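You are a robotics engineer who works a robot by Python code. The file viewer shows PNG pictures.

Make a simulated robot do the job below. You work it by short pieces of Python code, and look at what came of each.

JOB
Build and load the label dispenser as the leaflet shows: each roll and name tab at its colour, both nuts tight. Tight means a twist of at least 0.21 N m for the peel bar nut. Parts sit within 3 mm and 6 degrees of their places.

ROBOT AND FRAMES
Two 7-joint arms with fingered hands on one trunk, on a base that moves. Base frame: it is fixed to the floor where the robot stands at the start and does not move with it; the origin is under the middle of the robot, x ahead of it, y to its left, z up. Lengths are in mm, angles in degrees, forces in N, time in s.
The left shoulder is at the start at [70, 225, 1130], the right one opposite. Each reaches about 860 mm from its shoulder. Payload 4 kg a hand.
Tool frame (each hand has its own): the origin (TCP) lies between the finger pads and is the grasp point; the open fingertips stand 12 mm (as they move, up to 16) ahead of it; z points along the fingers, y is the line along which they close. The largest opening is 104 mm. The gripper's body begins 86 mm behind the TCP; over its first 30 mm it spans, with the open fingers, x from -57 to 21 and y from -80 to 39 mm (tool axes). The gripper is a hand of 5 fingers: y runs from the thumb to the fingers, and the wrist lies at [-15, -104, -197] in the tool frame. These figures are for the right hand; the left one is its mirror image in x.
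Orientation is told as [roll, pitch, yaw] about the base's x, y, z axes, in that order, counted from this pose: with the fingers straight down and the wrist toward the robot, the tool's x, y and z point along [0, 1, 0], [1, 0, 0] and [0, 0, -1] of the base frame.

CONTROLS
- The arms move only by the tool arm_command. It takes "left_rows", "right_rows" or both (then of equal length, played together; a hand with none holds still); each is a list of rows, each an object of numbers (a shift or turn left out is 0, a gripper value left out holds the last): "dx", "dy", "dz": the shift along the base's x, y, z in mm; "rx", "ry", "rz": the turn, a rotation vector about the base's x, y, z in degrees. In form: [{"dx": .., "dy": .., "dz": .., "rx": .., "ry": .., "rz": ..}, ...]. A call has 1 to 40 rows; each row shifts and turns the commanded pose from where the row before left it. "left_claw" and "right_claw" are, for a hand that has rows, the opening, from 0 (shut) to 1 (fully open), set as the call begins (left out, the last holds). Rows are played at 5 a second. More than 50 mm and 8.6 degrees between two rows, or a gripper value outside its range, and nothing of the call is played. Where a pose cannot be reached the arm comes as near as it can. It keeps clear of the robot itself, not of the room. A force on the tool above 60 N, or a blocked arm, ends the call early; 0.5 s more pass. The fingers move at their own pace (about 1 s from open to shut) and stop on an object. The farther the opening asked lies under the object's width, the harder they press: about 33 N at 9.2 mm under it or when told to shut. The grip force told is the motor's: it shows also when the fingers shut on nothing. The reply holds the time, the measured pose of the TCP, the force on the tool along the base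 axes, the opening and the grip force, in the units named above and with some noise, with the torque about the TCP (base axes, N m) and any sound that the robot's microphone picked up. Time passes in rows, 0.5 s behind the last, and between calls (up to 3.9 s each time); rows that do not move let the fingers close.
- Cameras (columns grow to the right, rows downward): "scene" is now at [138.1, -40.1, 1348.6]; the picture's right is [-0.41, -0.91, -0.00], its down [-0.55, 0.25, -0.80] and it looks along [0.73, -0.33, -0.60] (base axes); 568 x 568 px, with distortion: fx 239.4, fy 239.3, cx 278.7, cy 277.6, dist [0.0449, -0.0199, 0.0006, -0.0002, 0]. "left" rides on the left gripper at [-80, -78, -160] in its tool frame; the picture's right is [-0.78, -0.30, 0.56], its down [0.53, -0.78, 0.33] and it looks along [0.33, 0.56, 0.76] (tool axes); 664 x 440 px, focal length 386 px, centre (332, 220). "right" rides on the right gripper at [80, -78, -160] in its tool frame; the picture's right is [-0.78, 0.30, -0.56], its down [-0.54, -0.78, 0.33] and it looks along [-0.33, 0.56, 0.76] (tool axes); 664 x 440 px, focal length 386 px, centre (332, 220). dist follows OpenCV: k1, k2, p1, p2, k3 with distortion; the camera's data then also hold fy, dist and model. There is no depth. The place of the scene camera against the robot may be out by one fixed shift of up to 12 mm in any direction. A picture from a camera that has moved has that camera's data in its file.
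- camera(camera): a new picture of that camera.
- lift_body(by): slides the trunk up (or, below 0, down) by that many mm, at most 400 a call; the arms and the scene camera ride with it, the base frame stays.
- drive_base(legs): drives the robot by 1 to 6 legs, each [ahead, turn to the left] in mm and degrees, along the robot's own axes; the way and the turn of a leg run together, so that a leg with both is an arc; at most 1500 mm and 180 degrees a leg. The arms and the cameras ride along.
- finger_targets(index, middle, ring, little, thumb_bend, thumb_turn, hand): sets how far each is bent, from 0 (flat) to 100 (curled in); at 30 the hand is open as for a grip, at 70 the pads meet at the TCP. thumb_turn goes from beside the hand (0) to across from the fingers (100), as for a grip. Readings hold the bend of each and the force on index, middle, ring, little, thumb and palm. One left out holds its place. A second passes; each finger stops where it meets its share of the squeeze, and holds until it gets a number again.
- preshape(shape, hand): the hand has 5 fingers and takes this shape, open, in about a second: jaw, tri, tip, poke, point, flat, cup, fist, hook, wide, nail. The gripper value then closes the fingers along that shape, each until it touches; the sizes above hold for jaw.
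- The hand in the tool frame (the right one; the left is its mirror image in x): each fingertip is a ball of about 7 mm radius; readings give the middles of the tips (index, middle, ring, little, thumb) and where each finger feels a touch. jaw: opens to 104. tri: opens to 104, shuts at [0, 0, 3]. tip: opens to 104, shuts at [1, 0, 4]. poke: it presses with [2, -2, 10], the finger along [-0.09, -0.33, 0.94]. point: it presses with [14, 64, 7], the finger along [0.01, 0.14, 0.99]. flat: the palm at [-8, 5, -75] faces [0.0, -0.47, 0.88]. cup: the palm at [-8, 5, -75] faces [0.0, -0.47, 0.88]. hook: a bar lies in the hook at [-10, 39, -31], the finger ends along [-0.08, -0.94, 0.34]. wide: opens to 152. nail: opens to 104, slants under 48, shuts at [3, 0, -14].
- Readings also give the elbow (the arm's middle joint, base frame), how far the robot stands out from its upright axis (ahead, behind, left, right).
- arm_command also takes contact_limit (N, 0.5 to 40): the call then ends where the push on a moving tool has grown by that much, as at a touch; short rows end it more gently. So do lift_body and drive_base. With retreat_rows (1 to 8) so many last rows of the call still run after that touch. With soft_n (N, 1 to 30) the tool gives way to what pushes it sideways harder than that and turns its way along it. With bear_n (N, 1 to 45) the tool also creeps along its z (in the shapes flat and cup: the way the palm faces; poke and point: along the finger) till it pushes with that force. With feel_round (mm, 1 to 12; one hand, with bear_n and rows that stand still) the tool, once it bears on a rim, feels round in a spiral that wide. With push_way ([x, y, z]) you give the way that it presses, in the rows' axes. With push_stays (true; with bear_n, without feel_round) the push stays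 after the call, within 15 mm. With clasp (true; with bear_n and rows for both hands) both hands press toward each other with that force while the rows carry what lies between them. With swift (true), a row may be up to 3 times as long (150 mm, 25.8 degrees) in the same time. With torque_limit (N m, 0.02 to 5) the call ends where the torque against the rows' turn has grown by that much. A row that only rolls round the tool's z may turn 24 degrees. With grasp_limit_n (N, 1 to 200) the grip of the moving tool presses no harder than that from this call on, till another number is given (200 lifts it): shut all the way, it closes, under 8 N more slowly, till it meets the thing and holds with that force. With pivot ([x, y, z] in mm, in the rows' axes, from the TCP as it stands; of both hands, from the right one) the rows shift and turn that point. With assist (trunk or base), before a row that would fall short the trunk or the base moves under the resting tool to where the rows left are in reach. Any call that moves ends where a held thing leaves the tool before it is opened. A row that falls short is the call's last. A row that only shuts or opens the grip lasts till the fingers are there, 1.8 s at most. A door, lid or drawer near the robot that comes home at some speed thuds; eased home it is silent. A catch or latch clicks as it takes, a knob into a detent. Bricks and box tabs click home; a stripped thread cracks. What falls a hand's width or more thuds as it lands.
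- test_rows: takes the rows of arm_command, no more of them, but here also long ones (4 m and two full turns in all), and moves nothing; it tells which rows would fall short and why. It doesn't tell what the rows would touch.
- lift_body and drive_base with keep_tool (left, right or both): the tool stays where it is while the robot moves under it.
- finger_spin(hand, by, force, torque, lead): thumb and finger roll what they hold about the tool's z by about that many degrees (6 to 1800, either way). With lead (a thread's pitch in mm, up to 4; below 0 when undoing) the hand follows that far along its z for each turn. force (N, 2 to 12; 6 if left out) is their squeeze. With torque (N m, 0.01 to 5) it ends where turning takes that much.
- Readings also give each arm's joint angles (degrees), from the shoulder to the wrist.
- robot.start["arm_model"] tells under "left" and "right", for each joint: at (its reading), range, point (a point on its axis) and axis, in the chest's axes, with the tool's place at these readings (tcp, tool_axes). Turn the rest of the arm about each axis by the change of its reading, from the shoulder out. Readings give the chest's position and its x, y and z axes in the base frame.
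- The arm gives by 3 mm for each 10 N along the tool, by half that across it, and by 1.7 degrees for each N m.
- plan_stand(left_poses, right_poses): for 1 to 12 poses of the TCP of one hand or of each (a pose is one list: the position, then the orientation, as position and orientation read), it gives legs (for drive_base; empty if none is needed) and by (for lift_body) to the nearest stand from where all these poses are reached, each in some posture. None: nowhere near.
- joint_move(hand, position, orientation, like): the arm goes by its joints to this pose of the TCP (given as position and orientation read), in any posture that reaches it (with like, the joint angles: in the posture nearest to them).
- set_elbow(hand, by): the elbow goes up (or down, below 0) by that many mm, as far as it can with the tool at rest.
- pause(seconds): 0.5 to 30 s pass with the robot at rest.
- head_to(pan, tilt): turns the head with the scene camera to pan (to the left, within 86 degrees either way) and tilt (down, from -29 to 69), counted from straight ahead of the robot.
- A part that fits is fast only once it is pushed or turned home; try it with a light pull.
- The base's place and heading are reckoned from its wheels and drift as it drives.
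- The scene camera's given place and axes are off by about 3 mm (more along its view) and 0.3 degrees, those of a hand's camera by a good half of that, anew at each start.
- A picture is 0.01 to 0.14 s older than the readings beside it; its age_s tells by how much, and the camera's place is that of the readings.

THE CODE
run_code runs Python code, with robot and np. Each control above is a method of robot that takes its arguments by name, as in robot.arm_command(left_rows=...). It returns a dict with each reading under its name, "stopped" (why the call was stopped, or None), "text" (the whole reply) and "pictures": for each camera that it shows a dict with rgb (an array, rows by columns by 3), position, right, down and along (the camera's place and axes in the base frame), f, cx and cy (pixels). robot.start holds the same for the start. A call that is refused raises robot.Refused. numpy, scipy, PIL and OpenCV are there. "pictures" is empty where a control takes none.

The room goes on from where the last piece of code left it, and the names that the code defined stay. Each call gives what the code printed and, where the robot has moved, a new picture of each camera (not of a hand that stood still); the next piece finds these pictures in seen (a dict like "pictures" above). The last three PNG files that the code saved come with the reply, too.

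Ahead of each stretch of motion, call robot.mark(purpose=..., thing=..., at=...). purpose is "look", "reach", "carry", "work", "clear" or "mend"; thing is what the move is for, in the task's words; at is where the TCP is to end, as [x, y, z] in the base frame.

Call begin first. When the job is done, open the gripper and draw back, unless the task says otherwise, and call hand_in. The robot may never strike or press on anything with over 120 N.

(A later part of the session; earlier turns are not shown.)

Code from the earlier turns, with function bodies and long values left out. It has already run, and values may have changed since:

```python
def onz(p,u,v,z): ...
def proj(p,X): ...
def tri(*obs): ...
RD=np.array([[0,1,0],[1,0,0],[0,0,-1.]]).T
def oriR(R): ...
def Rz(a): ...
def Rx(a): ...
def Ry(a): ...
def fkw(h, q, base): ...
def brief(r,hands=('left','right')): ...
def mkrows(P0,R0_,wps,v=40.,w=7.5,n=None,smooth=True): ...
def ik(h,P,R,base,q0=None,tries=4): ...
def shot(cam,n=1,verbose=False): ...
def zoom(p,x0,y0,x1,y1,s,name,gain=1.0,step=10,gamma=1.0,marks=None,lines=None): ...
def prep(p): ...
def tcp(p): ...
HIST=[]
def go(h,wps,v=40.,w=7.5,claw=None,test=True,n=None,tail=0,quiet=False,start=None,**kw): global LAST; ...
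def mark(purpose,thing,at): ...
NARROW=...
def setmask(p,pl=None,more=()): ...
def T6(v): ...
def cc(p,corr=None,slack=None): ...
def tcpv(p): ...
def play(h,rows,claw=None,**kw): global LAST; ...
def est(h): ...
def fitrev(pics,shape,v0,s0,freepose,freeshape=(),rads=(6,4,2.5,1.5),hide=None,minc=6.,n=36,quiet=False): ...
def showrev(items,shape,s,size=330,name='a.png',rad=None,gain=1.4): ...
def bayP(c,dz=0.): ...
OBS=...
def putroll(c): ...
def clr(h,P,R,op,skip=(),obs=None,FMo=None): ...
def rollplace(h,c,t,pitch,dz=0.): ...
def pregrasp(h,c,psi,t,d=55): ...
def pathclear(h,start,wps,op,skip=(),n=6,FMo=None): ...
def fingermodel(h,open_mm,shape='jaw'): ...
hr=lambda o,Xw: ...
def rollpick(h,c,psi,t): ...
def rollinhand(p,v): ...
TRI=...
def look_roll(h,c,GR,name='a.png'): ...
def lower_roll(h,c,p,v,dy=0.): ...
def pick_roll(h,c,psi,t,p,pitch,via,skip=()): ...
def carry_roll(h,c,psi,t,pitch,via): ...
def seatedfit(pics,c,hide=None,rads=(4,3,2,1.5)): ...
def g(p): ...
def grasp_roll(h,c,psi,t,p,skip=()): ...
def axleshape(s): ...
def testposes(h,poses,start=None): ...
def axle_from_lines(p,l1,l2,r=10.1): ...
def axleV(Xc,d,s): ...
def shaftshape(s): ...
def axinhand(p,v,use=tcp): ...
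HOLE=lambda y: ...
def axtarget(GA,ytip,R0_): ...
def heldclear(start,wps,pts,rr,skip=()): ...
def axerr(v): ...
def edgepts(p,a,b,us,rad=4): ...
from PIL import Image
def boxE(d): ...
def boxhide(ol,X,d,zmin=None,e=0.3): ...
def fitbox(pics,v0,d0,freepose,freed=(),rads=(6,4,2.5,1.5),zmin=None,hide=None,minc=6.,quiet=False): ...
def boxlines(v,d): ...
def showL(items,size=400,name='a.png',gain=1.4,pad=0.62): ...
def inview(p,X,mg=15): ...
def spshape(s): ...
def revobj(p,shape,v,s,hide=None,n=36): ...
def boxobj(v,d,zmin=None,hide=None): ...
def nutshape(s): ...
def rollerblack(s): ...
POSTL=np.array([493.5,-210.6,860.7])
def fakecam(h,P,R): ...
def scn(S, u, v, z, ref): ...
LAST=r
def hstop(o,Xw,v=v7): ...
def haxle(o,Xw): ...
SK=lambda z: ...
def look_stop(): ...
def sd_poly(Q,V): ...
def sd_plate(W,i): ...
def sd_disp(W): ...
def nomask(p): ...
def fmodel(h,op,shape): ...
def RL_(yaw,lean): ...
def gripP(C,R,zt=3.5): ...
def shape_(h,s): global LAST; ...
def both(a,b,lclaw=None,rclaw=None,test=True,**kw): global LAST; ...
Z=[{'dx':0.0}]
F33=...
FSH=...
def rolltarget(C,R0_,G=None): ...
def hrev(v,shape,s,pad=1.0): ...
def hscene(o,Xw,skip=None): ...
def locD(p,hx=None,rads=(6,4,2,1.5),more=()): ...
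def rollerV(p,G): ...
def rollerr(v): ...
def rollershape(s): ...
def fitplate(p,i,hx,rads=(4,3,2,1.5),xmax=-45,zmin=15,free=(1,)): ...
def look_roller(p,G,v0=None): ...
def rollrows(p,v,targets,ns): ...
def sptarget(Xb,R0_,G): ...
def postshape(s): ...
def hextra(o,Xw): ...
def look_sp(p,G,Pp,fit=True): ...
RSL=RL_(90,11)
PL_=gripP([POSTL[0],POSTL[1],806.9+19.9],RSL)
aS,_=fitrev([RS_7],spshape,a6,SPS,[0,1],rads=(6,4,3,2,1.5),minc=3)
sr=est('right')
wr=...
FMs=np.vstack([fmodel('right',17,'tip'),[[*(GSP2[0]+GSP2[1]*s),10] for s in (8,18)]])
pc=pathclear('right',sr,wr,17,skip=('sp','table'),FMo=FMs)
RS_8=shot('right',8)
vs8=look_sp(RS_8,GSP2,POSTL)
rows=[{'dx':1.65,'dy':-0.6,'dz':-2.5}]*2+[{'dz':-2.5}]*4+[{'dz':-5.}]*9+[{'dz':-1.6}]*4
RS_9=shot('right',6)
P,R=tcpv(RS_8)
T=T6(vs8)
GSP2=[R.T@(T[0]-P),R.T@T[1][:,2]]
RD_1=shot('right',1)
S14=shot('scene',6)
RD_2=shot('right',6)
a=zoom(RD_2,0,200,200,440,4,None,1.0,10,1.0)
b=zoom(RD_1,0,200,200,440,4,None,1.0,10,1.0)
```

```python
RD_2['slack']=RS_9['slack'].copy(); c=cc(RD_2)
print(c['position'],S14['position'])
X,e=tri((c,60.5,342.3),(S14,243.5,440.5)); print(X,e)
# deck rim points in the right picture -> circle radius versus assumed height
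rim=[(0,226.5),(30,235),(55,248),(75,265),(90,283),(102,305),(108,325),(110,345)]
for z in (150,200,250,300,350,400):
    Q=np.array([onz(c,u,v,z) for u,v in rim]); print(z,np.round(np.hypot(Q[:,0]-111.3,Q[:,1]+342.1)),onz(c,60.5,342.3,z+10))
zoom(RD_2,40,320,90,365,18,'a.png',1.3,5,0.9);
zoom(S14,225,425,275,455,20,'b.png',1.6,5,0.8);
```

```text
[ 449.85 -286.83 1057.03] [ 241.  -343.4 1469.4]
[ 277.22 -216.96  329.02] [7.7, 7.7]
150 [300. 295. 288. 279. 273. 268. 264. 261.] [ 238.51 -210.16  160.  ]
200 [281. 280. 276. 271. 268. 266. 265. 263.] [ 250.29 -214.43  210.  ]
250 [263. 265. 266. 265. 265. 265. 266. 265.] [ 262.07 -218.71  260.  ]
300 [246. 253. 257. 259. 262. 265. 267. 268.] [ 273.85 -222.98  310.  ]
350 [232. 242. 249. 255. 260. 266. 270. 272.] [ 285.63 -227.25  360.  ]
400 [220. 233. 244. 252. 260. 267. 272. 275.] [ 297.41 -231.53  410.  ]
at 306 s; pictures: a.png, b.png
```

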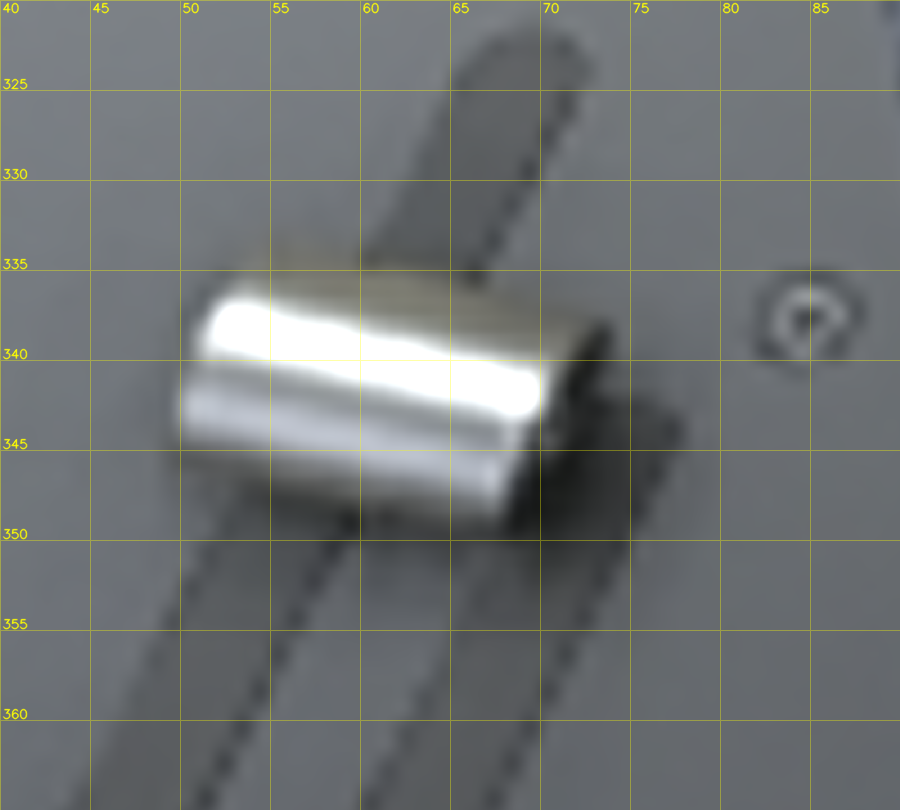

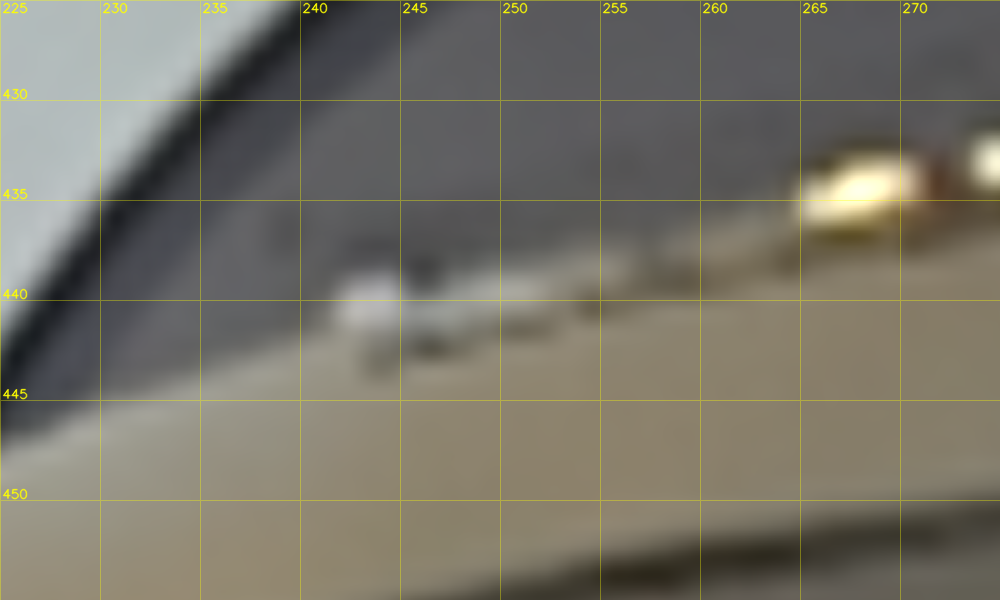

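```python
A_=onz(c,52,340,260); B_=onz(c,70.8,343.5,260); print(A_,B_,np.linalg.norm(A_-B_),np.degrees(np.arctan2(*(B_-A_)[[1,0]])))
print(robot.start['chest position'],robot.start['trunk travel left (down, up)'],robot.start['left_elbow'],robot.start['stands out'])
print(robot.start['arm_model']['left'])
XS=(A_+B_)/2
for yaw in (-90,-60,0,90):
    R=Rz(yaw)@RD; P=XS+[0,0,4]
    ps=robot.plan_stand(left_poses=[list(map(float,np.r_[P,oriR(R)]))]); print(yaw,ps.get('text')[:300])
```

```text
[ 248.84 -220.36  260.  ] [ 276.77 -214.5   260.  ] 28.537697321767578 11.847684327942787
[0.0, -1.0, 1129.7] [-625.0, 315.0] [394.0, 188.4, 1094.8] [699.0, 270.0, 308.0, 579.0]
{'at': [80.9, -5.15, -34.29, 74.8, 21.58, -113.58, 38.06], 'range': [[-66.0, 170.0], [-23.0, 147.0], [-147.0, 147.0], [2.0, 144.0], [-164.0, 164.0], [-115.0, 115.0], [-172.0, 172.0]], 'point': [[69.8, 155.2, 0.0], [69.8, 225.2, 0.0], [167.2, 216.3, -15.6], [396.0, 184.4, -35.4], [447.8, 129.6, 32.0], [518.6, 10.5, 190.9], [551.7, 10.5, 147.0]], 'axis': [[0.0, -1.0, 0.0002], [0.1581, 0.0002, 0.9874], [-0.9834, 0.0898, 0.1574], [-0.1623, -0.823, -0.5444], [-0.3357, 0.5649, -0.7538], [-0.4922, -0.7875, -0.3709], [-0.6018, 0.0, 0.7987]], 'slides': [False, False, False, False, False, False, False], 'tcp': [623.0, -4.5, -6.4], 'tool_axes': [[-0.0002, 1.0, -0.0002], [1.0, 0.0002, 0.0], [0.0, -0.0002, -1.0]]}
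-90 legs: [[0.0, 45.0], [-106.1, 0.0], [0.0, -45.0]]
by: -400.0
-60 legs: [[0.0, 45.0], [-106.1, 0.0], [0.0, -45.0]]
by: -400.0
0 legs: [[0.0, 45.0], [-106.1, 0.0], [0.0, -45.0]]
by: -400.0
90 legs: [[0.0, 45.0], [-106.1, 0.0], [0.0, -45.0]]
by: -400.0
at 306 s; pictures: scene
```

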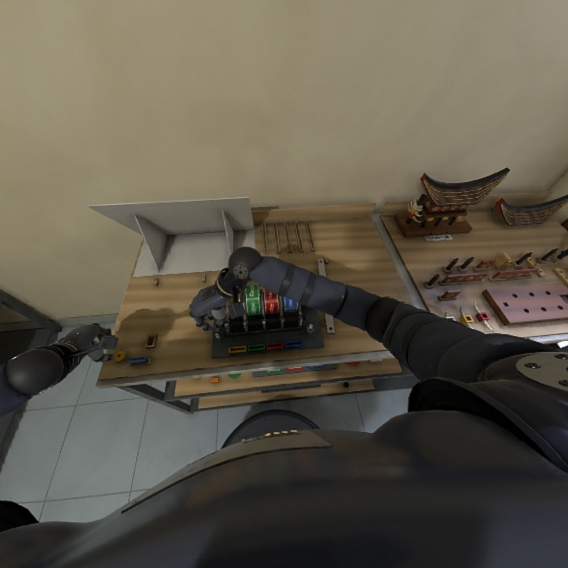

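```python
def ps_(h,P,R):
    t=robot.plan_stand(**{h+'_poses':[list(map(float,np.r_[P,oriR(R)]))]}); return t.get('legs'),t.get('by')
for nm,R in (('down',Rz(-78)@RD),('lean',Rz(-78)@Rx(-45)@RD),('pitch',Rz(-78)@Ry(-45)@RD)):
    for z in (264,272,280,290,300,320,350):
        print(nm,z,ps_('left',[XS[0],XS[1],z],R))
for z in (14,30):
    print('floor',z,ps_('left',[150,50,z],Rz(0)@RD))
```

```text
down 264 ([[0.0, 45.0], [-106.1, 0.0], [0.0, -45.0]], -400.0)
down 272 ([[0.0, 45.0], [-106.1, 0.0], [0.0, -45.0]], -400.0)
down 280 ([], -300.0)
down 290 ([], -300.0)
down 300 ([], -300.0)
down 320 ([], -300.0)
down 350 ([], -300.0)
lean 264 ([[0.0, 45.0], [-106.1, 0.0], [0.0, -45.0]], -500.0)
lean 272 ([[0.0, 45.0], [-106.1, 0.0], [0.0, -45.0]], -500.0)
lean 280 ([[0.0, 45.0], [-106.1, 0.0], [0.0, -45.0]], -500.0)
lean 290 ([], -500.0)
lean 300 ([], -400.0)
lean 320 ([], -400.0)
lean 350 ([], -400.0)
pitch 264 ([[0.0, 45.0], [-106.1, 0.0], [0.0, -45.0]], -500.0)
pitch 272 ([[0.0, 45.0], [-106.1, 0.0], [0.0, -45.0]], -500.0)
pitch 280 ([[0.0, 45.0], [-106.1, 0.0], [0.0, -45.0]], -500.0)
pitch 290 ([], -500.0)
pitch 300 ([], -500.0)
pitch 320 ([], -400.0)
pitch 350 ([], -400.0)
floor 14 ([], -600.0)
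floor 30 ([], -600.0)
at 306 s; pictures: scene
```

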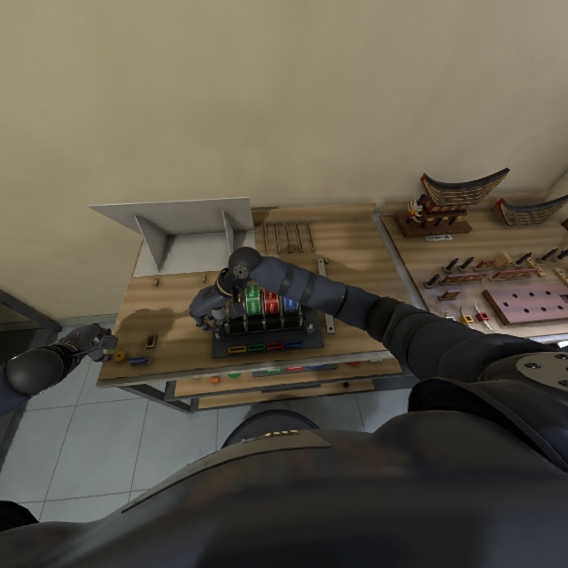

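```python
def lim(h,xy,R,lo=255,hi=300):
    for i in range(6):
        m=(lo+hi)/2; l,b=ps_(h,[xy[0],xy[1],m],R)
        if l==[]: hi=m; bb=b
        else: lo=m
    return round(hi,1),ps_(h,[xy[0],xy[1],hi],R)
for h,nm,R in (('left','-78',Rz(-78)@RD),('left','12',Rz(12)@RD),('left','-168',Rz(-168)@RD),('left','-78 lean+20',Rz(-78)@Rx(20)@RD),('left','-78 lean-20',Rz(-78)@Rx(-20)@RD),('right','102',Rz(102)@RD)):
    print(h,nm,lim(h,XS,R))
print(ps_('left',[XS[0],XS[1],270],Rz(-78)@RD))
```

```text
left -78 (276.1, ([], -300.0))
left 12 (276.1, ([], -400.0))
left -168 (276.1, ([], -400.0))
left -78 lean+20 (279.6, ([], -300.0))
left -78 lean-20 (279.6, ([], -400.0))
right 102 (276.1, ([], -400.0))
([[0.0, 45.0], [-106.1, 0.0], [0.0, -45.0]], -400.0)
at 306 s; pictures: scene
```

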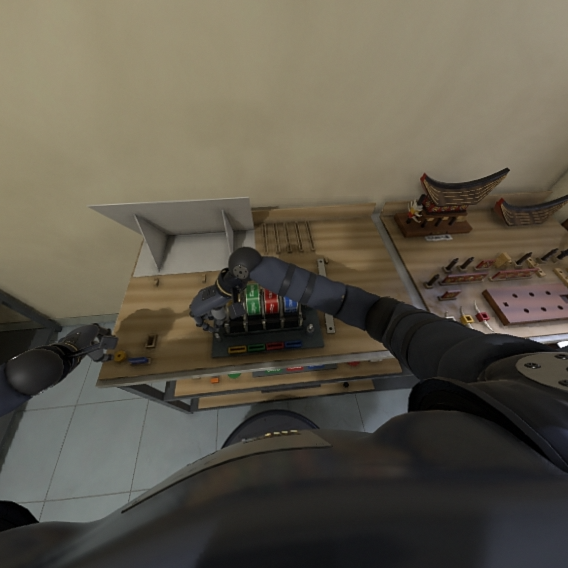

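```python
scr=[(57.2,278.2),(84.9,337.7),(69.4,415.5)]
img=prep(RD_2) if False else None
edge=[(0,237.5),(20,243.5),(40,253.5),(60,268.5),(75,285),(86,305),(92,330),(93.2,355),(91,380)]
for z in (230,240,250,260,270,280,290,300):
    Q=np.array([onz(c,u,v,z) for u,v in scr])[:,:2]-[111.3,-342.1]; r_=np.hypot(*Q.T); an=np.degrees(np.arctan2(Q[:,1],Q[:,0]))-9.2
    E_=np.array([onz(c,u,v,z) for u,v in edge])[:,:2]-[111.3,-342.1]
    print(z,r_.round(1),an.round(1),np.diff(an).round(2),np.hypot(*E_.T).round(0))
zoom(RD_2,0,215,130,440,4.5,'a.png',1.5,10,0.8);
print([ (k,robot.start[k]) for k in ('chest axes','robot x, y, heading')]); print(robot.start['text'][-1500:])
```

```text
230 [231.3 227.1 226.1] [62.8 31.2 -0.7] [-31.54 -31.97] [249. 250. 248. 246. 245. 243. 240. 238. 240.]
240 [230.4 227.9 227.5] [61.8 30.7 -0.7] [-31.16 -31.41] [246. 247. 246. 245. 244. 243. 240. 239. 241.]
250 [229.6 228.8 228.9] [60.9 30.1 -0.7] [-30.78 -30.86] [243. 244. 244. 244. 244. 243. 241. 240. 242.]
260 [228.9 229.6 230.3] [60.  29.6 -0.7] [-30.38 -30.32] [240. 242. 242. 243. 243. 243. 241. 241. 243.]
270 [228.2 230.5 231.7] [59.1 29.1 -0.7] [-29.97 -29.77] [237. 240. 241. 242. 243. 243. 242. 242. 244.]
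280 [227.5 231.4 233.1] [58.1 28.6 -0.7] [-29.55 -29.24] [234. 237. 239. 241. 242. 243. 243. 243. 245.]
290 [227.  232.3 234.5] [57.2 28.  -0.7] [-29.13 -28.7 ] [232. 235. 237. 240. 242. 243. 243. 244. 247.]
300 [226.5 233.2 236. ] [56.2 27.5 -0.6] [-28.69 -28.17] [229. 233. 236. 239. 242. 244. 244. 245. 248.]
[('chest axes', [[1.0, 0.0, -0.0002], [0.0, 1.0, 0.0002], [0.0002, -0.0002, 1.0]]), ('robot x, y, heading', [-3.3, -2.2, 0.2])]
time_s: 0.0
left_position: [623.1, -5.3, 1123.3]
left_orientation: [0.0, -0.1, 0.0]
left_ft_force: [1.0, 0.1, 0.4]
left_moment: [0.0, 0.04, -0.03]
left_grip_width: 103.7
left_grip_force: 0.0
left_shape: jaw
left_bend: [30.0, 30.0, 30.0, 30.0, 30.0, 97.0]
left_finger forces: [0.0, 0.1, 0.0, 0.1, 0.0, 0.1]
left_fingertips: [[-6.6, 58.1, 3.3], [10.9, 59.2, 4.0], [28.4, 60.0, -0.4], [42.7, 56.8, -19.7], [-0.4, -58.9, 2.4]]
left_joint angles: [80.9, -5.1, -34.3, 74.8, 21.6, -113.6, 38.1]
left_elbow: [394.0, 188.4, 1094.8]
right_position: [381.3, -477.1, 1031.2]
right_orientation: [-0.1, 0.0, -0.1]
right_ft_force: [-0.9, 0.1, -0.5]
right_moment: [0.03, 0.0, 0.01]
right_grip_width: 103.5
right_grip_force: 0.0
right_shape: jaw
right_bend: [30.0, 30.0, 30.0, 30.0, 30.0, 97.0]
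right_finger forces: [0.0, 0.0, 0.0, 0.0, 0.0, 0.0]
right_fingertips: [[6.0, 57.5, 3.4], [-11.1, 58.6, 4.0], [-26.9, 58.7, -0.1], [-42.8, 57.0, -18.6], [-0.1, -58.8, 2.1]]
right_joint angles: [42.0, 123.2, -42.4, 120.7, 107.8, -45.0, 8.8]
right_elbow: [-29.9, -508.0, 1268.1]
trunk travel left (down, up): [-625.0, 315.0]
robot x, y, heading: [-3.3, -2.2, 0.2]
stands out: [699.0, 270.0, 308.0, 579.0]
chest position: [0.0, -1.0, 1129.7]
chest axes: [[1.0, 0.0, -0.0002], [0.0, 1.0, 0.0002], [0.0002, -0.0002, 1.0]]
head pan, tilt: [-24.4, 36.9]
at 306 s; pictures: a.png
```

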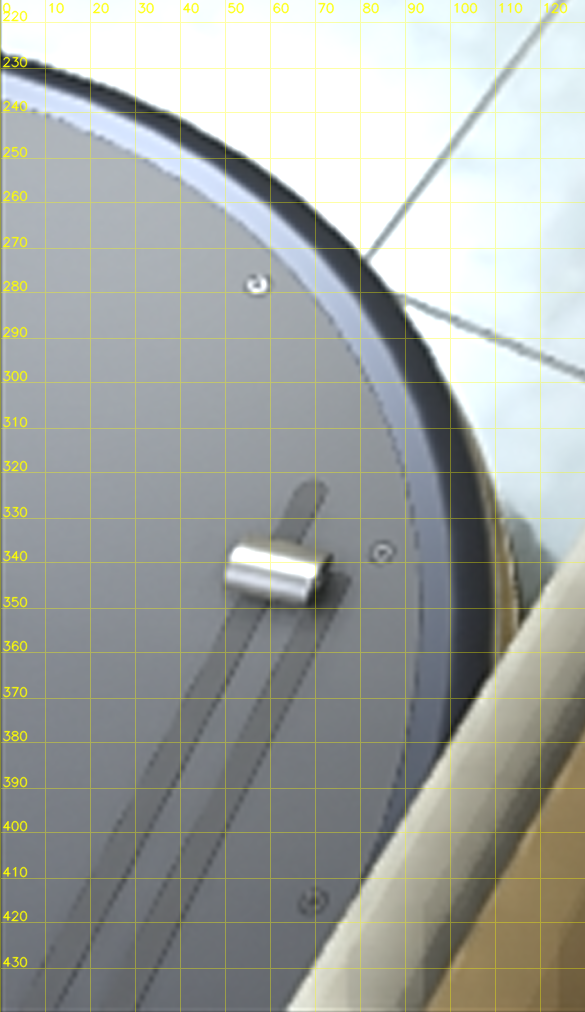

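```python
OBS.pop('sp',None)
A_=onz(c,52,340,270); B_=onz(c,70.8,343.5,270); XS=(A_+B_)/2; print(XS)
RDK=Rz(-78)@RD
sl=est('left'); sr=est('right')
wl=[(np.array([420,45,872.]),Rz(0)@RD),(np.array([320,-30,860.]),Rz(-40)@RD),(np.array([280,-140,780.]),Rz(-70)@RD),(np.array([XS[0],XS[1]+8,715.]),RDK)]
wr=[(sr[0]+[-10,-10,25],sr[1]),(np.array([420,-400,935.]),Rz(55)@RD),(np.array([340,-580,945.]),Rz(15)@RD),(np.array([300,-670,945.]),Rz(-5)@RD)]
print(pathclear('left',sl,wl,46,FMo=fmodel('left',46,'tri')),pathclear('right',sr,wr,10,FMo=fmodel('right',10,'tip')))
a=mkrows(*sl,wl,[25,38,40,30]); b=mkrows(*sr,wr,[14,42,42,30]); n=max(len(a),len(b)); a=mkrows(*sl,wl,[25,38,40,30],n=n); b=mkrows(*sr,wr,[14,42,42,30],n=n)
print(n,robot.test_rows(left_rows=a,right_rows=b)['text'][:400])
for cz in (979,929,879):
    q,e,m=ik('left',XS+[0,0,4],RDK,(113.3,-344.9,9.2,cz),np.array(LAST['left_joint angles'],float),tries=2); print(cz,np.round(q),round(e,1),round(m),fkw('left',q,(113.3,-344.9,9.2,cz))[2][3].round())
def RHS(psi,el=0):  # handshake pose, left hand
    z=np.array([np.cos(np.radians(psi)),np.sin(np.radians(psi)),0]); x=np.array([0,0,-1.]); return np.array([x,np.cross(z,x),z]).T
for psi in (-20,-35,-50,-65):
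    R=RHS(psi); out=[]
    for hgt in (40,46,52): out.append(clr('left',gripP([POSTL[0],POSTL[1],806.9+hgt],R),R,30,skip=('postL',),FMo=fmodel('left',30,'tri')))
    print(psi,out)
    for cz in (1279,1100,950):
        q,e,m=ik('left',gripP([POSTL[0],POSTL[1],860],R),R,(113.3,-344.9,9.2,cz),np.array(LAST['left_joint angles'],float),tries=3); print('   ',cz,np.round(q),round(e,1),round(m))
```

```text
[ 265.16 -218.3   270.  ]
(30.6, 'btab', 24, 0, np.float64(0.17)) (17.3, 'postL', 0, 0, np.float64(0.17))
18 right hand would fall short: row 8, 9, 10, 11, 12, 13, 14, 15, 16, 17, 18 (row 8: joint 4 at its end (1 is at the shoulder); short by 17.0 mm and 3.0 degrees; the last pose is in reach with the trunk moved by 100.0 mm; with assist the robot looks for a place from which the rows are in reach)
left fingertips at the last pose, as now bent (base frame): [[258.0, -229.0, 712.0], [276.0, -224.0, 712.0]
979 [  19.   35. -101.   79.   31.   -6.  -14.] 0.0 46 [205.  75. 712.]
929 [ 17.  42. -94.  93.  30. -14. -16.] 0.0 51 [184. 104. 681.]
879 [ 12.  47. -86. 105.  32. -23. -21.] 0.0 39 [159. 123. 647.]
-20 [(-5.8, 'base', 21), (-2.2, 'base', 21), (3.4, 'base', 21)]
    1279 [-28.   2. -28.  93.  53.  44.  33.] 0.0 25
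    1100 [-34.   2. -34. 129.  85.  36. -15.] 0.0 15
    950 [-16.  -1. -51. 144. -79. -59. 131.] 19.4 0
-35 [(-4.1, 'table', 29), (1.4, 'base', 19), (7.1, 'base', 20)]
    1279 [-23.  16. -34.  96.  57.  37.  38.] 0.0 39
    1100 [-27.  22. -35. 133. 105.  34. -16.] 0.0 11
    950 [ 14.  33. -68. 144. 114.  77. -22.] 41.7 0
-50 [(-4.1, 'table', 29), (1.9, 'table', 29), (7.9, 'table', 29)]
    1279 [-25.  16. -22.  97.  11.  23.  84.] 0.0 39
    1100 [-34.   9. -12. 133.  39. -11.  52.] 0.0 11
    950 [ -8.  39. -30. 144. -40. -28. 153.] 43.4 0
-65 [(-5.1, 'table', 31), (0.9, 'table', 31), (6.9, 'table', 31)]
    1279 [ -7.  38. -48.  94.  38.  30.  76.] 0.0 50
    1100 [-23.  34. -18. 130.  54.  -6.  58.] 0.0 14
    950 [  2.  58. -27. 144. -11. -19. 150.] 22.7 0
at 306 s; pictures: scene
```

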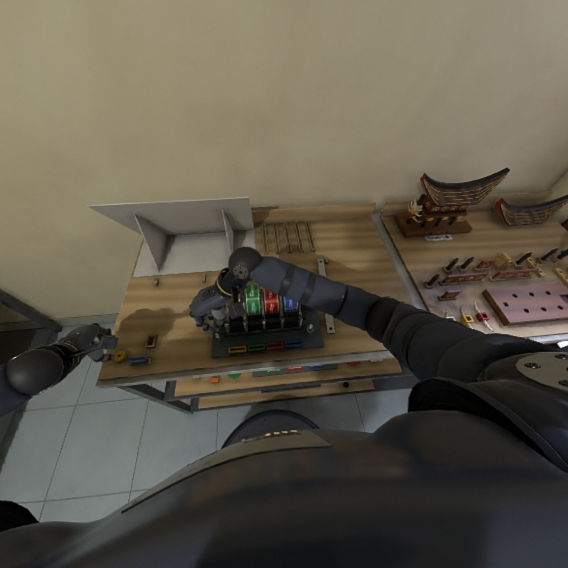

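```python
wr=[(sr[0]+[-8,-12,14],sr[1]),(np.array([440,-380,885.]),Rz(60)@RD),(np.array([350,-560,840.]),Rz(25)@RD),(np.array([310,-680,780.]),Rz(5)@RD)]
print(pathclear('right',sr,wr,10,FMo=fmodel('right',10,'tip'),n=10))
a=mkrows(*sl,wl,[25,38,40,30]); b=mkrows(*sr,wr,[12,42,42,30]); n=max(len(a),len(b)); a=mkrows(*sl,wl,[25,38,40,30],n=n); b=mkrows(*sr,wr,[12,42,42,30],n=n)
t=robot.test_rows(left_rows=a,right_rows=b)['text']; print(n,t[:300])
pc=pathclear('right',sr,wr,10,FMo=fmodel('right',10,'tip'),n=10)
if t.startswith('every') and pc[0]>10:
    mark('mend','spacer',XS+[0,0,6])
    r=both(a,b,lclaw=0.45,rclaw=0.3); print(r['left_elbow'],r['right_elbow'],r['stands out'])
    LD_1=shot('left',6)
```

```text
(15.0, 'postL', 0, 0, np.float64(0.1))
17 every row is in reach
left fingertips at the last pose, as now bent (base frame): [[258.0, -229.0, 712.0], [276.0, -224.0, 712.0], [287.0, -198.0, 772.0], [297.0, -195.0, 778.0], [260.0, -193.0, 713.0]]
right fingertips at the last pose, as now bent (base frame): [[317.0, -678.0, 777.0], [307.0, -68
t=310.1 stopped=None base=[111.3, -342.1, 9.4] chest=[112.5, -344.3, 1279.2]
 left: P=[263.1, -210.7, 714.7] o=[-0.1, 0.1, -78.0] F=[-0.9, -0.8, -0.1] M=[-0.02, -0.01, 0.05] w=46.0 gf=0.1 ff=[0.0, 0.1, 0.0, 0.0, 0.0, 0.0] q=[10.7, 52.6, -82.7, 114.1, 31.3, -28.1, -19.3]
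 right: P=[309.1, -680.1, 780.9] o=[-0.1, -0.1, 5.1] F=[0.3, -0.3, -0.9] M=[0.0, -0.01, -0.01] w=29.4 gf=0.1 ff=[0.0, 0.0, 0.0, 0.1, 0.0, 0.0] q=[-53.0, 82.1, -40.1, 124.3, -54.4, -52.8, 127.3]
[150.0, 142.7, 1067.3] [230.2, -881.0, 1228.3] [270.0, 270.0, 543.0, 622.0]
at 310 s; pictures: scene, right, left
```

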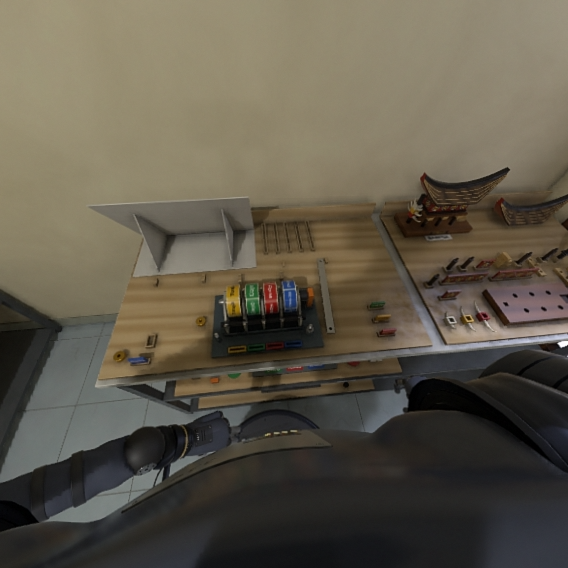

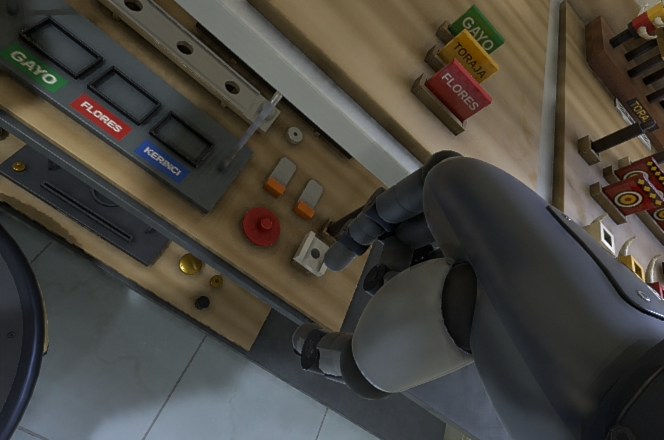

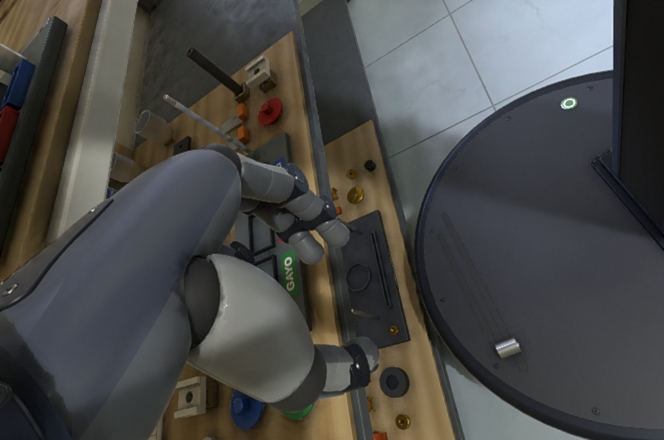

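```python
X,e=tri((c,61.4,341.8),(cc(LD_1),508.5,348)); print(X,e)
r=robot.lift_body(by=-330); LAST=r; HIST.append(r); brief(r); print(r['left_elbow'],r['right_elbow'])
LD_2=shot('left',8); nomask(LD_2); nomask(LD_1); nomask(RD_2)
m=proj(cc(LD_2),X); print(m)
zoom(cc(LD_2),m[0]-50,m[1]-50,m[0]+50,m[1]+50,8,'a.png',1.3,10,0.8,marks=[X]);
```

```text
[ 265.61 -218.56  272.08] [0.0, 0.0]
t=314.7 stopped=None base=[111.3, -342.1, 9.4] chest=[112.7, -345.0, 950.8]
 left: P=[263.6, -211.7, 385.6] o=[-0.1, 0.1, -77.9] F=[-0.6, -0.6, -0.1] M=[0.01, -0.01, 0.01] w=46.0 gf=0.3 ff=[0.0, 0.0, 0.1, 0.0, 0.0, 0.0] q=[11.7, 52.5, -83.9, 113.8, 30.8, -27.6, -18.3]
 right: P=[309.7, -679.5, 451.9] o=[-0.2, 0.0, 5.2] F=[-0.5, 0.1, -0.6] M=[-0.01, 0.01, 0.03] w=29.4 gf=0.1 ff=[0.1, 0.0, 0.0, 0.0, 0.0, 0.0] q=[-51.3, 82.0, -41.8, 124.2, -54.2, -52.9, 127.2]
[151.6, 142.5, 739.3] [233.7, -883.0, 901.8]
[417.4 311. ]
at 315 s; pictures: scene, right, left, a.png
```

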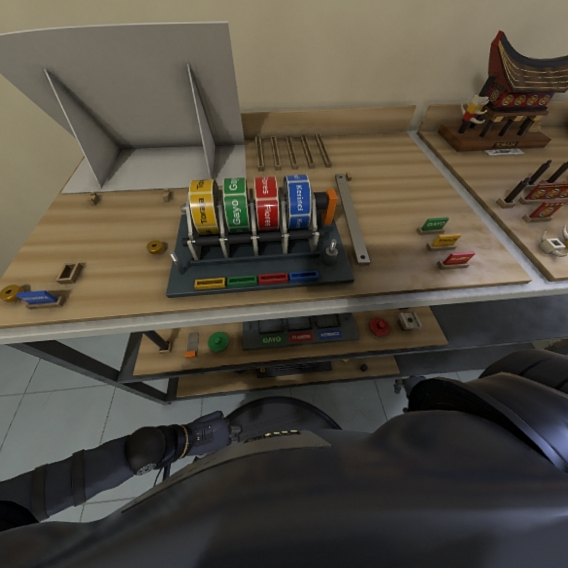

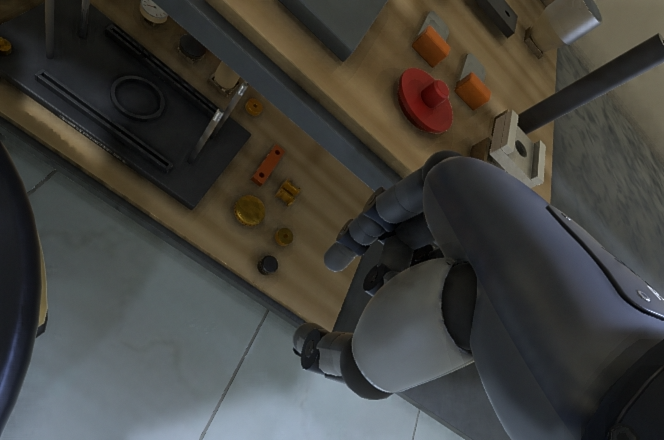

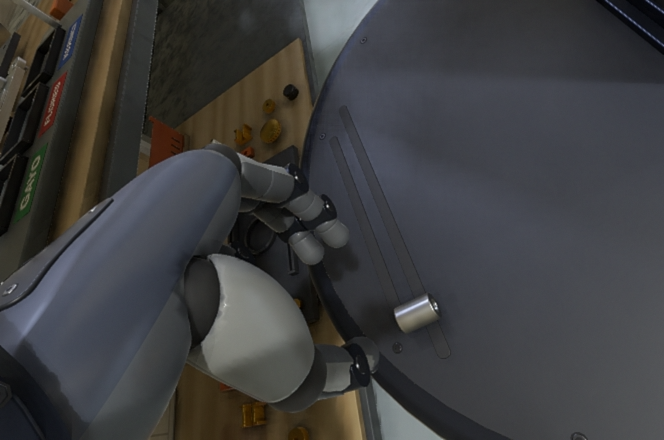

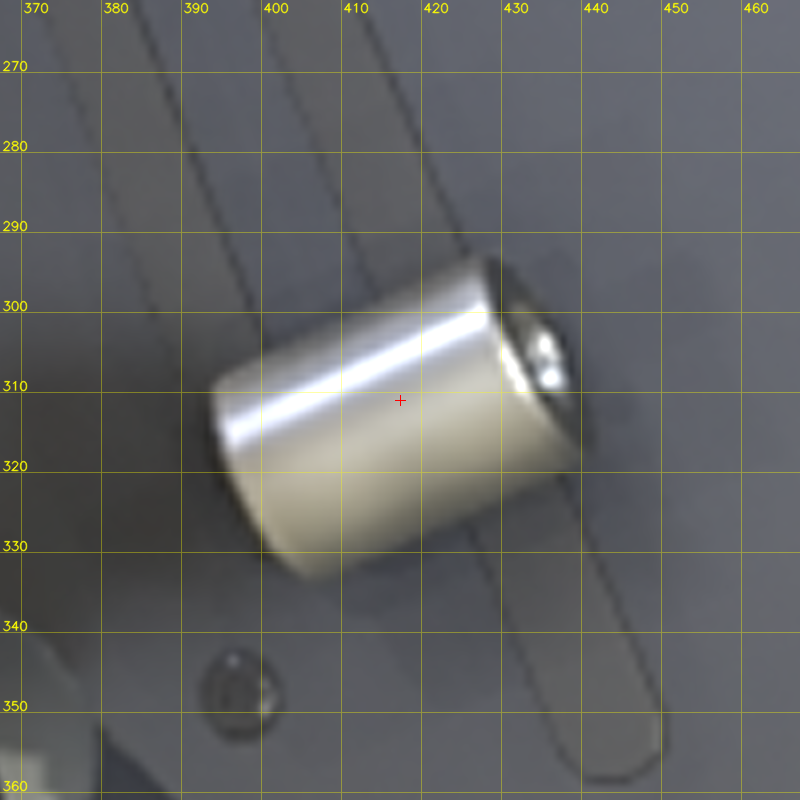

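```python
S15=shot('scene',10)
def sp2shape(s): return [(s['r'],-s['h']/2,s['r'],s['h']/2)],[(s['r'],s['h']/2),(s['ri'],s['h']/2),(s['r'],-s['h']/2),(s['ri'],-s['h']/2)]
SP2S=dict(r=10.,ri=4.5,h=27.8)
v0=np.r_[X+[0,1,0],0,90,11.8]; print(T6(v0)[1][:,2])
vd,_=fitrev([LD_2],sp2shape,v0,SP2S,[0,1,2,5],rads=(5,3,2,1.5),minc=4)
vd2,_=fitrev([LD_2,LD_1,RD_2],sp2shape,vd,SP2S,[0,1,2,5],rads=(3,2,1.5),minc=4)
showrev([(LD_2,vd),(LD_1,vd2),(RD_2,vd2)],sp2shape,SP2S,size=450)
print(tcp(LD_2)[0])
sl=tcp(LD_2)
for z in (277,276,275,274,272,270):
    print(z,testposes('left',[([vd[0],vd[1],300],RDK),([vd[0],vd[1],z],RDK)],start=sl)[:150])
```

```text
[0.98 0.2  0.  ]
[ 266.05 -217.69  270.75    0.     90.     10.37] {} sd [0.36 0.26 1.07 0.38] [(87, 0.25)]
[ 265.62 -217.32  271.91    0.     90.     10.26] {} sd [0.09 0.1  0.29 0.34] [(88, 0.26), (89, 0.44), (68, 0.46)]
[ 263.88 -209.89  385.21]
277 every row is in reach
276 every row is in reach
275 every row is in reach
274 every row is in reach
272 left hand would fall short: row 2 (row 2: the arm would meet the robot's body; short by 5.0 mm and 0.0 degrees; no clear posture reaches the last pose
270 left hand would fall short: row 2 (row 2: the arm would meet the robot's body; short by 6.0 mm and 0.0 degrees; no clear posture reaches the last pose
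at 315 s; pictures: scene, a.png
```

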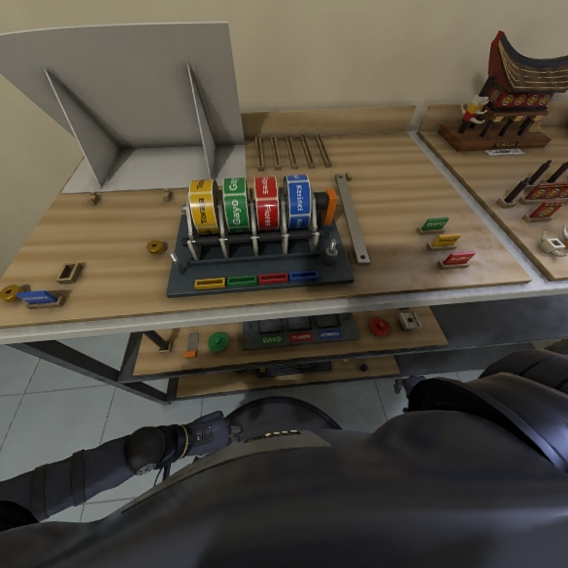

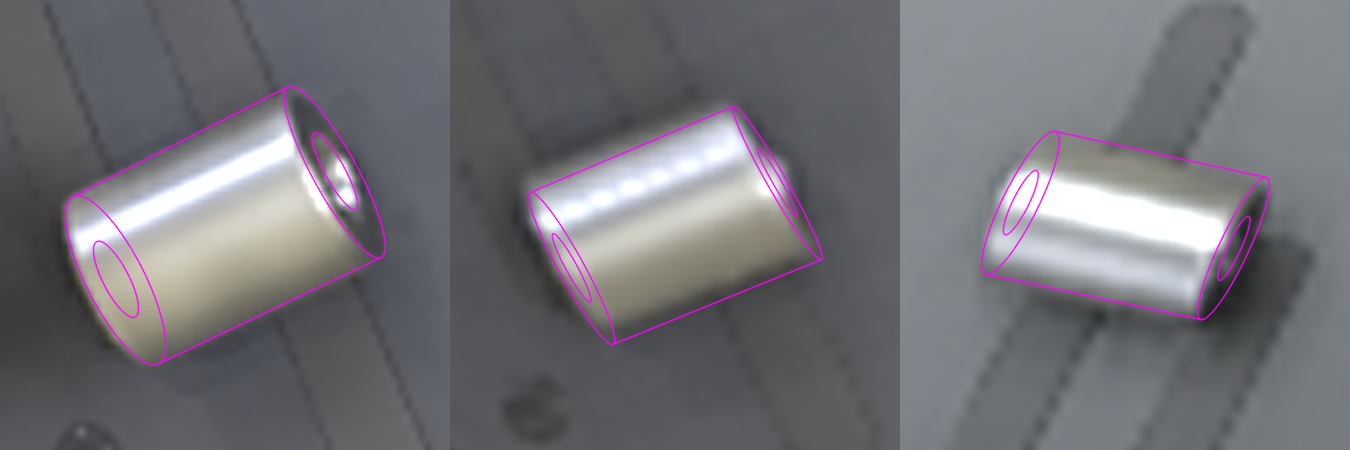

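```python
RDK=Rz(-79.7)@RD; PDK=np.array([265.8,-217.5,275.6])
rows=mkrows(*sl,[(PDK+[0,0,25],RDK),(PDK+[0,0,7],RDK),(PDK,RDK)],[22,9,3.5])
r=play('left',rows,claw=0.36)
LD_3=shot('left',8); setmask(LD_3,NARROW,F33); P,R=tcp(LD_3); print(P,r['left_fingertips'])
v3,_=fitrev([LD_3],sp2shape,vd2,SP2S,[0,1,2,5],rads=(6,4,3,2,1.5),minc=4); print('in tool',R.T@(v3[:3]-P),R.T@T6(v3)[1][:,2])
v3b,_=fitrev([LD_3],sp2shape,vd2,SP2S,[0,1,5],rads=(6,4,3,2,1.5),minc=4); print('in tool',R.T@(v3b[:3]-P))
showrev([(LD_3,v3)],sp2shape,SP2S,size=600)
```

```text
t=316.6 stopped=None base=[111.3, -342.1, 9.4] chest=[112.7, -345.0, 950.8]
 left: P=[265.3, -218.7, 276.9] o=[0.1, 0.0, -79.6] F=[-0.1, -0.6, -0.1] M=[-0.02, -0.01, 0.02] w=37.5 gf=0.1 ff=[0.0, 0.1, 0.0, 0.0, 0.0, 0.0] q=[16.1, 39.7, -94.3, 87.5, 39.1, -12.4, -26.6]
[ 265.95 -218.87  276.34] [[-9.5, 25.5, 4.1], [8.7, 26.1, 4.0], [24.4, -7.0, -56.8], [36.5, -7.5, -62.3], [-0.1, -26.7, 2.5]]
[ 265.87 -218.68  272.13    0.     90.      7.88] {} sd [0.31 0.27 0.6  0.51] [(77, 0.29)]
in tool [-0.06 -0.19  4.21] [1.   0.04 0.  ]
[ 265.98 -218.77  271.91    0.     90.      7.88] {} sd [0.05 0.13 0.51] [(77, 0.3)]
in tool [ 0.04 -0.09  4.43]
at 317 s; pictures: scene, left, a.png
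```

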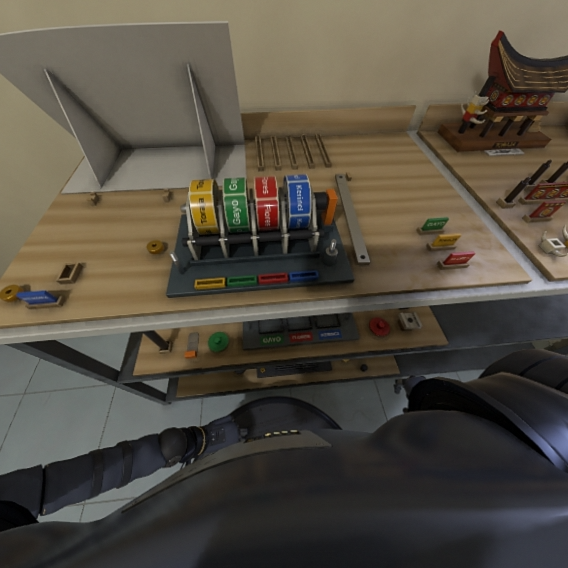

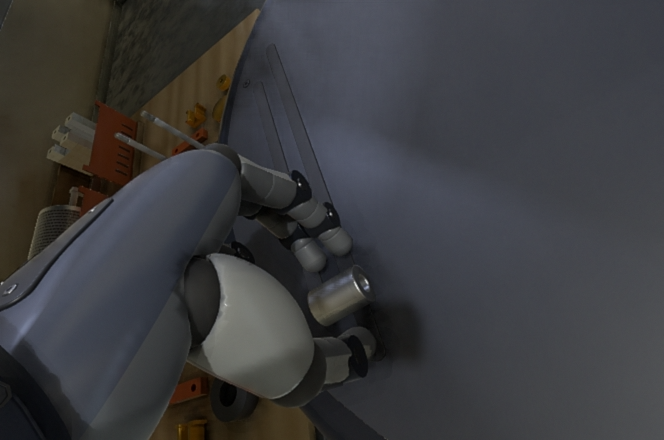

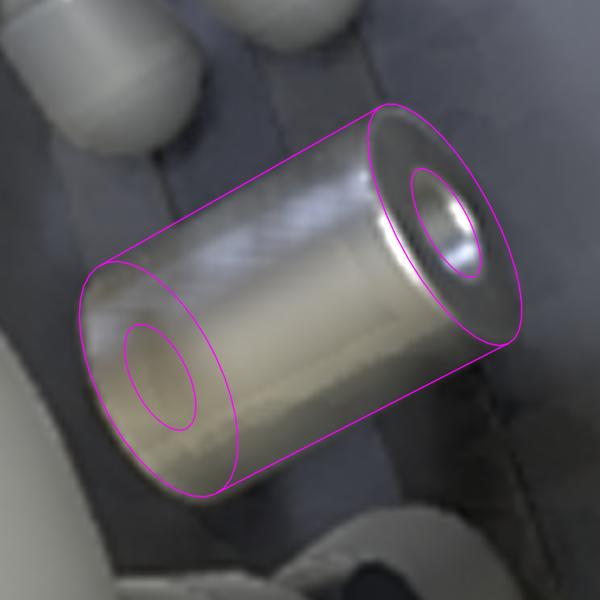

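```python
r=play('left',[{'dz':-1.2}]+Z*5,claw=0.0,grasp_limit_n=12); print(r['left_fingertips'])
LD_4=shot('left',8); setmask(LD_4,NARROW,FSH); P,R=tcp(LD_4); print(P)
v4,_=fitrev([LD_4],sp2shape,v3,SP2S,[0,1,2,5],rads=(4,3,2,1.5),minc=4); print('in tool',R.T@(v4[:3]-P),R.T@T6(v4)[1][:,2])
showrev([(LD_4,v4)],sp2shape,SP2S,size=600)
```

```text
t=318.3 stopped=None base=[111.3, -342.1, 9.4] chest=[112.6, -345.0, 950.8]
 left: P=[265.4, -218.7, 277.1] o=[0.1, 0.0, -79.6] F=[0.3, 0.3, 0.1] M=[0.01, 0.02, 0.02] w=15.3 gf=11.8 ff=[3.9, 4.6, 0.0, 0.0, 8.3, 0.1] q=[16.1, 39.8, -94.2, 87.6, 39.0, -12.5, -26.6]
   left_mean force : [0.0, 0.08, 0.02]
   left_touch : [[-8.6, 7.5, 4.8], [7.6, 6.0, 6.2], None, None, [-0.1, -10.2, 4.7]]
   right_mean force : [-0.02, -0.19, 0.09]
[[-9.6, 11.5, 2.8], [8.5, 9.4, 2.8], [25.0, -7.2, -58.0], [37.2, -8.7, -63.8], [-0.7, -15.4, 1.9]]
[ 266.14 -218.94  276.58]
[ 270.29 -220.25  259.91    0.     90.     12.55] {} sd [0.92 0.76 1.85 0.45] [(57, 0.26)]
in tool [ 3.8   2.05 16.68] [ 1.   -0.04  0.  ]
at 318 s; pictures: scene, left, a.png
```

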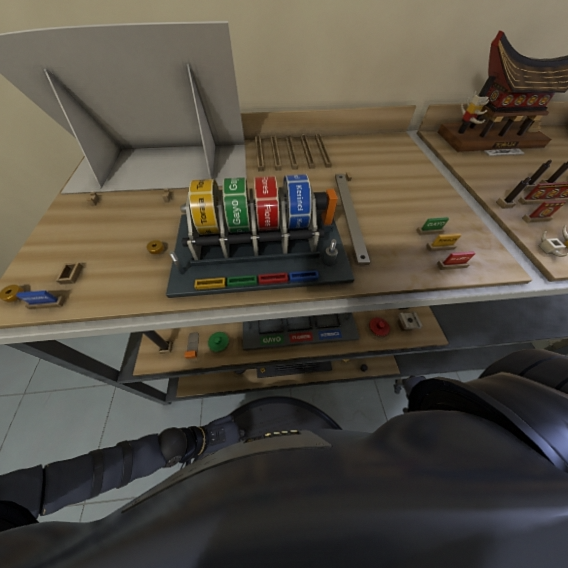

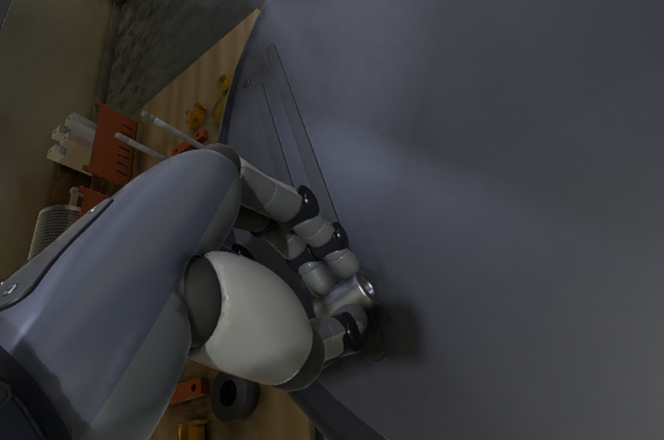

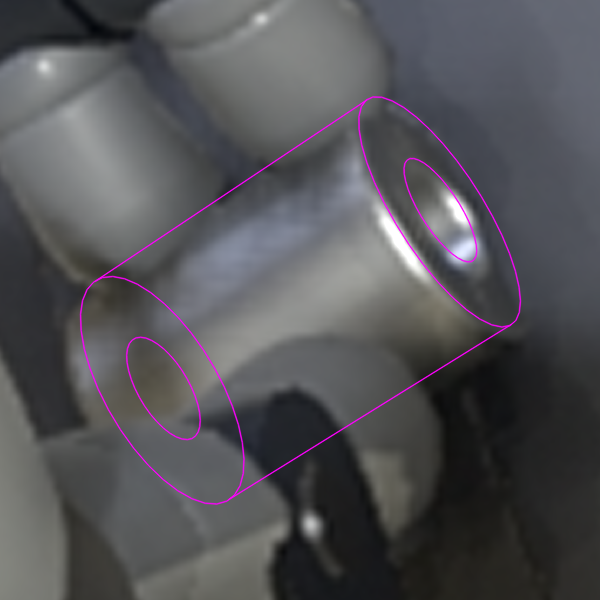

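```python
sl=tcp(LD_4); RDE=Rz(11.5)@RD
wl=[(sl[0]+[0,0,18],sl[1]),(np.array([266,-217,303.]),RDE)]
print(testposes('left',wl+[(np.array([266,-217,277.]),RDE)],start=sl))
rows=Z*2+mkrows(*sl,wl,[9,20],w=8.5); t=robot.test_rows(left_rows=rows)['text']; print(t[:300])
if t.startswith('every'):
    mark('mend','spacer',[266,-217,276.5])
    r=play('left',rows,claw=0.4); print(r['left_elbow'])
    r=shape_('left','tip')
    LD_5=shot('left',8); setmask(LD_5,TRI); P,R=tcp(LD_5); print(P)
    v5,_=fitrev([LD_5],sp2shape,[266,-217,270,0,90,11],SP2S,[0,1,5],rads=(9,6,4,3,2,1.5),minc=4); v5,_=fitrev([LD_5],sp2shape,v5,SP2S,[0,1,2,5],rads=(3,2,1.5),minc=4)
    showrev([(LD_5,v5)],sp2shape,SP2S,size=600)
```

```text
every row is in reach
every row is in reach
left fingertips at the last pose, as now bent (base frame): [[278.0, -223.0, 300.0], [274.0, -205.0, 299.0], [254.0, -192.0, 360.0], [251.0, -182.0, 366.0], [251.0, -220.0, 300.0]]
t=323.7 stopped=None base=[111.3, -342.1, 9.4] chest=[113.3, -344.4, 948.8]
 left: P=[265.6, -216.8, 303.4] o=[-0.4, -0.2, 11.2] F=[-1.1, 0.5, -0.4] M=[0.0, 0.01, -0.03] w=41.8 gf=0.1 ff=[0.0, 0.0, 0.0, 0.0, 0.0, 0.1] q=[-27.9, 23.3, -51.3, 94.9, -53.7, -49.4, 88.0]
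[-3.3, -17.5, 672.3]
[ 267.45 -216.45  303.66]
[ 268.8  -218.35  270.      0.     90.     13.47] {} sd [0.05 0.07 0.3 ] [(106, 0.39)]
[ 267.87 -219.88  273.44    0.     90.     13.51] {} sd [0.15 0.23 0.49 0.26] [(106, 0.2)]
at 325 s; pictures: scene, left, a.png
```

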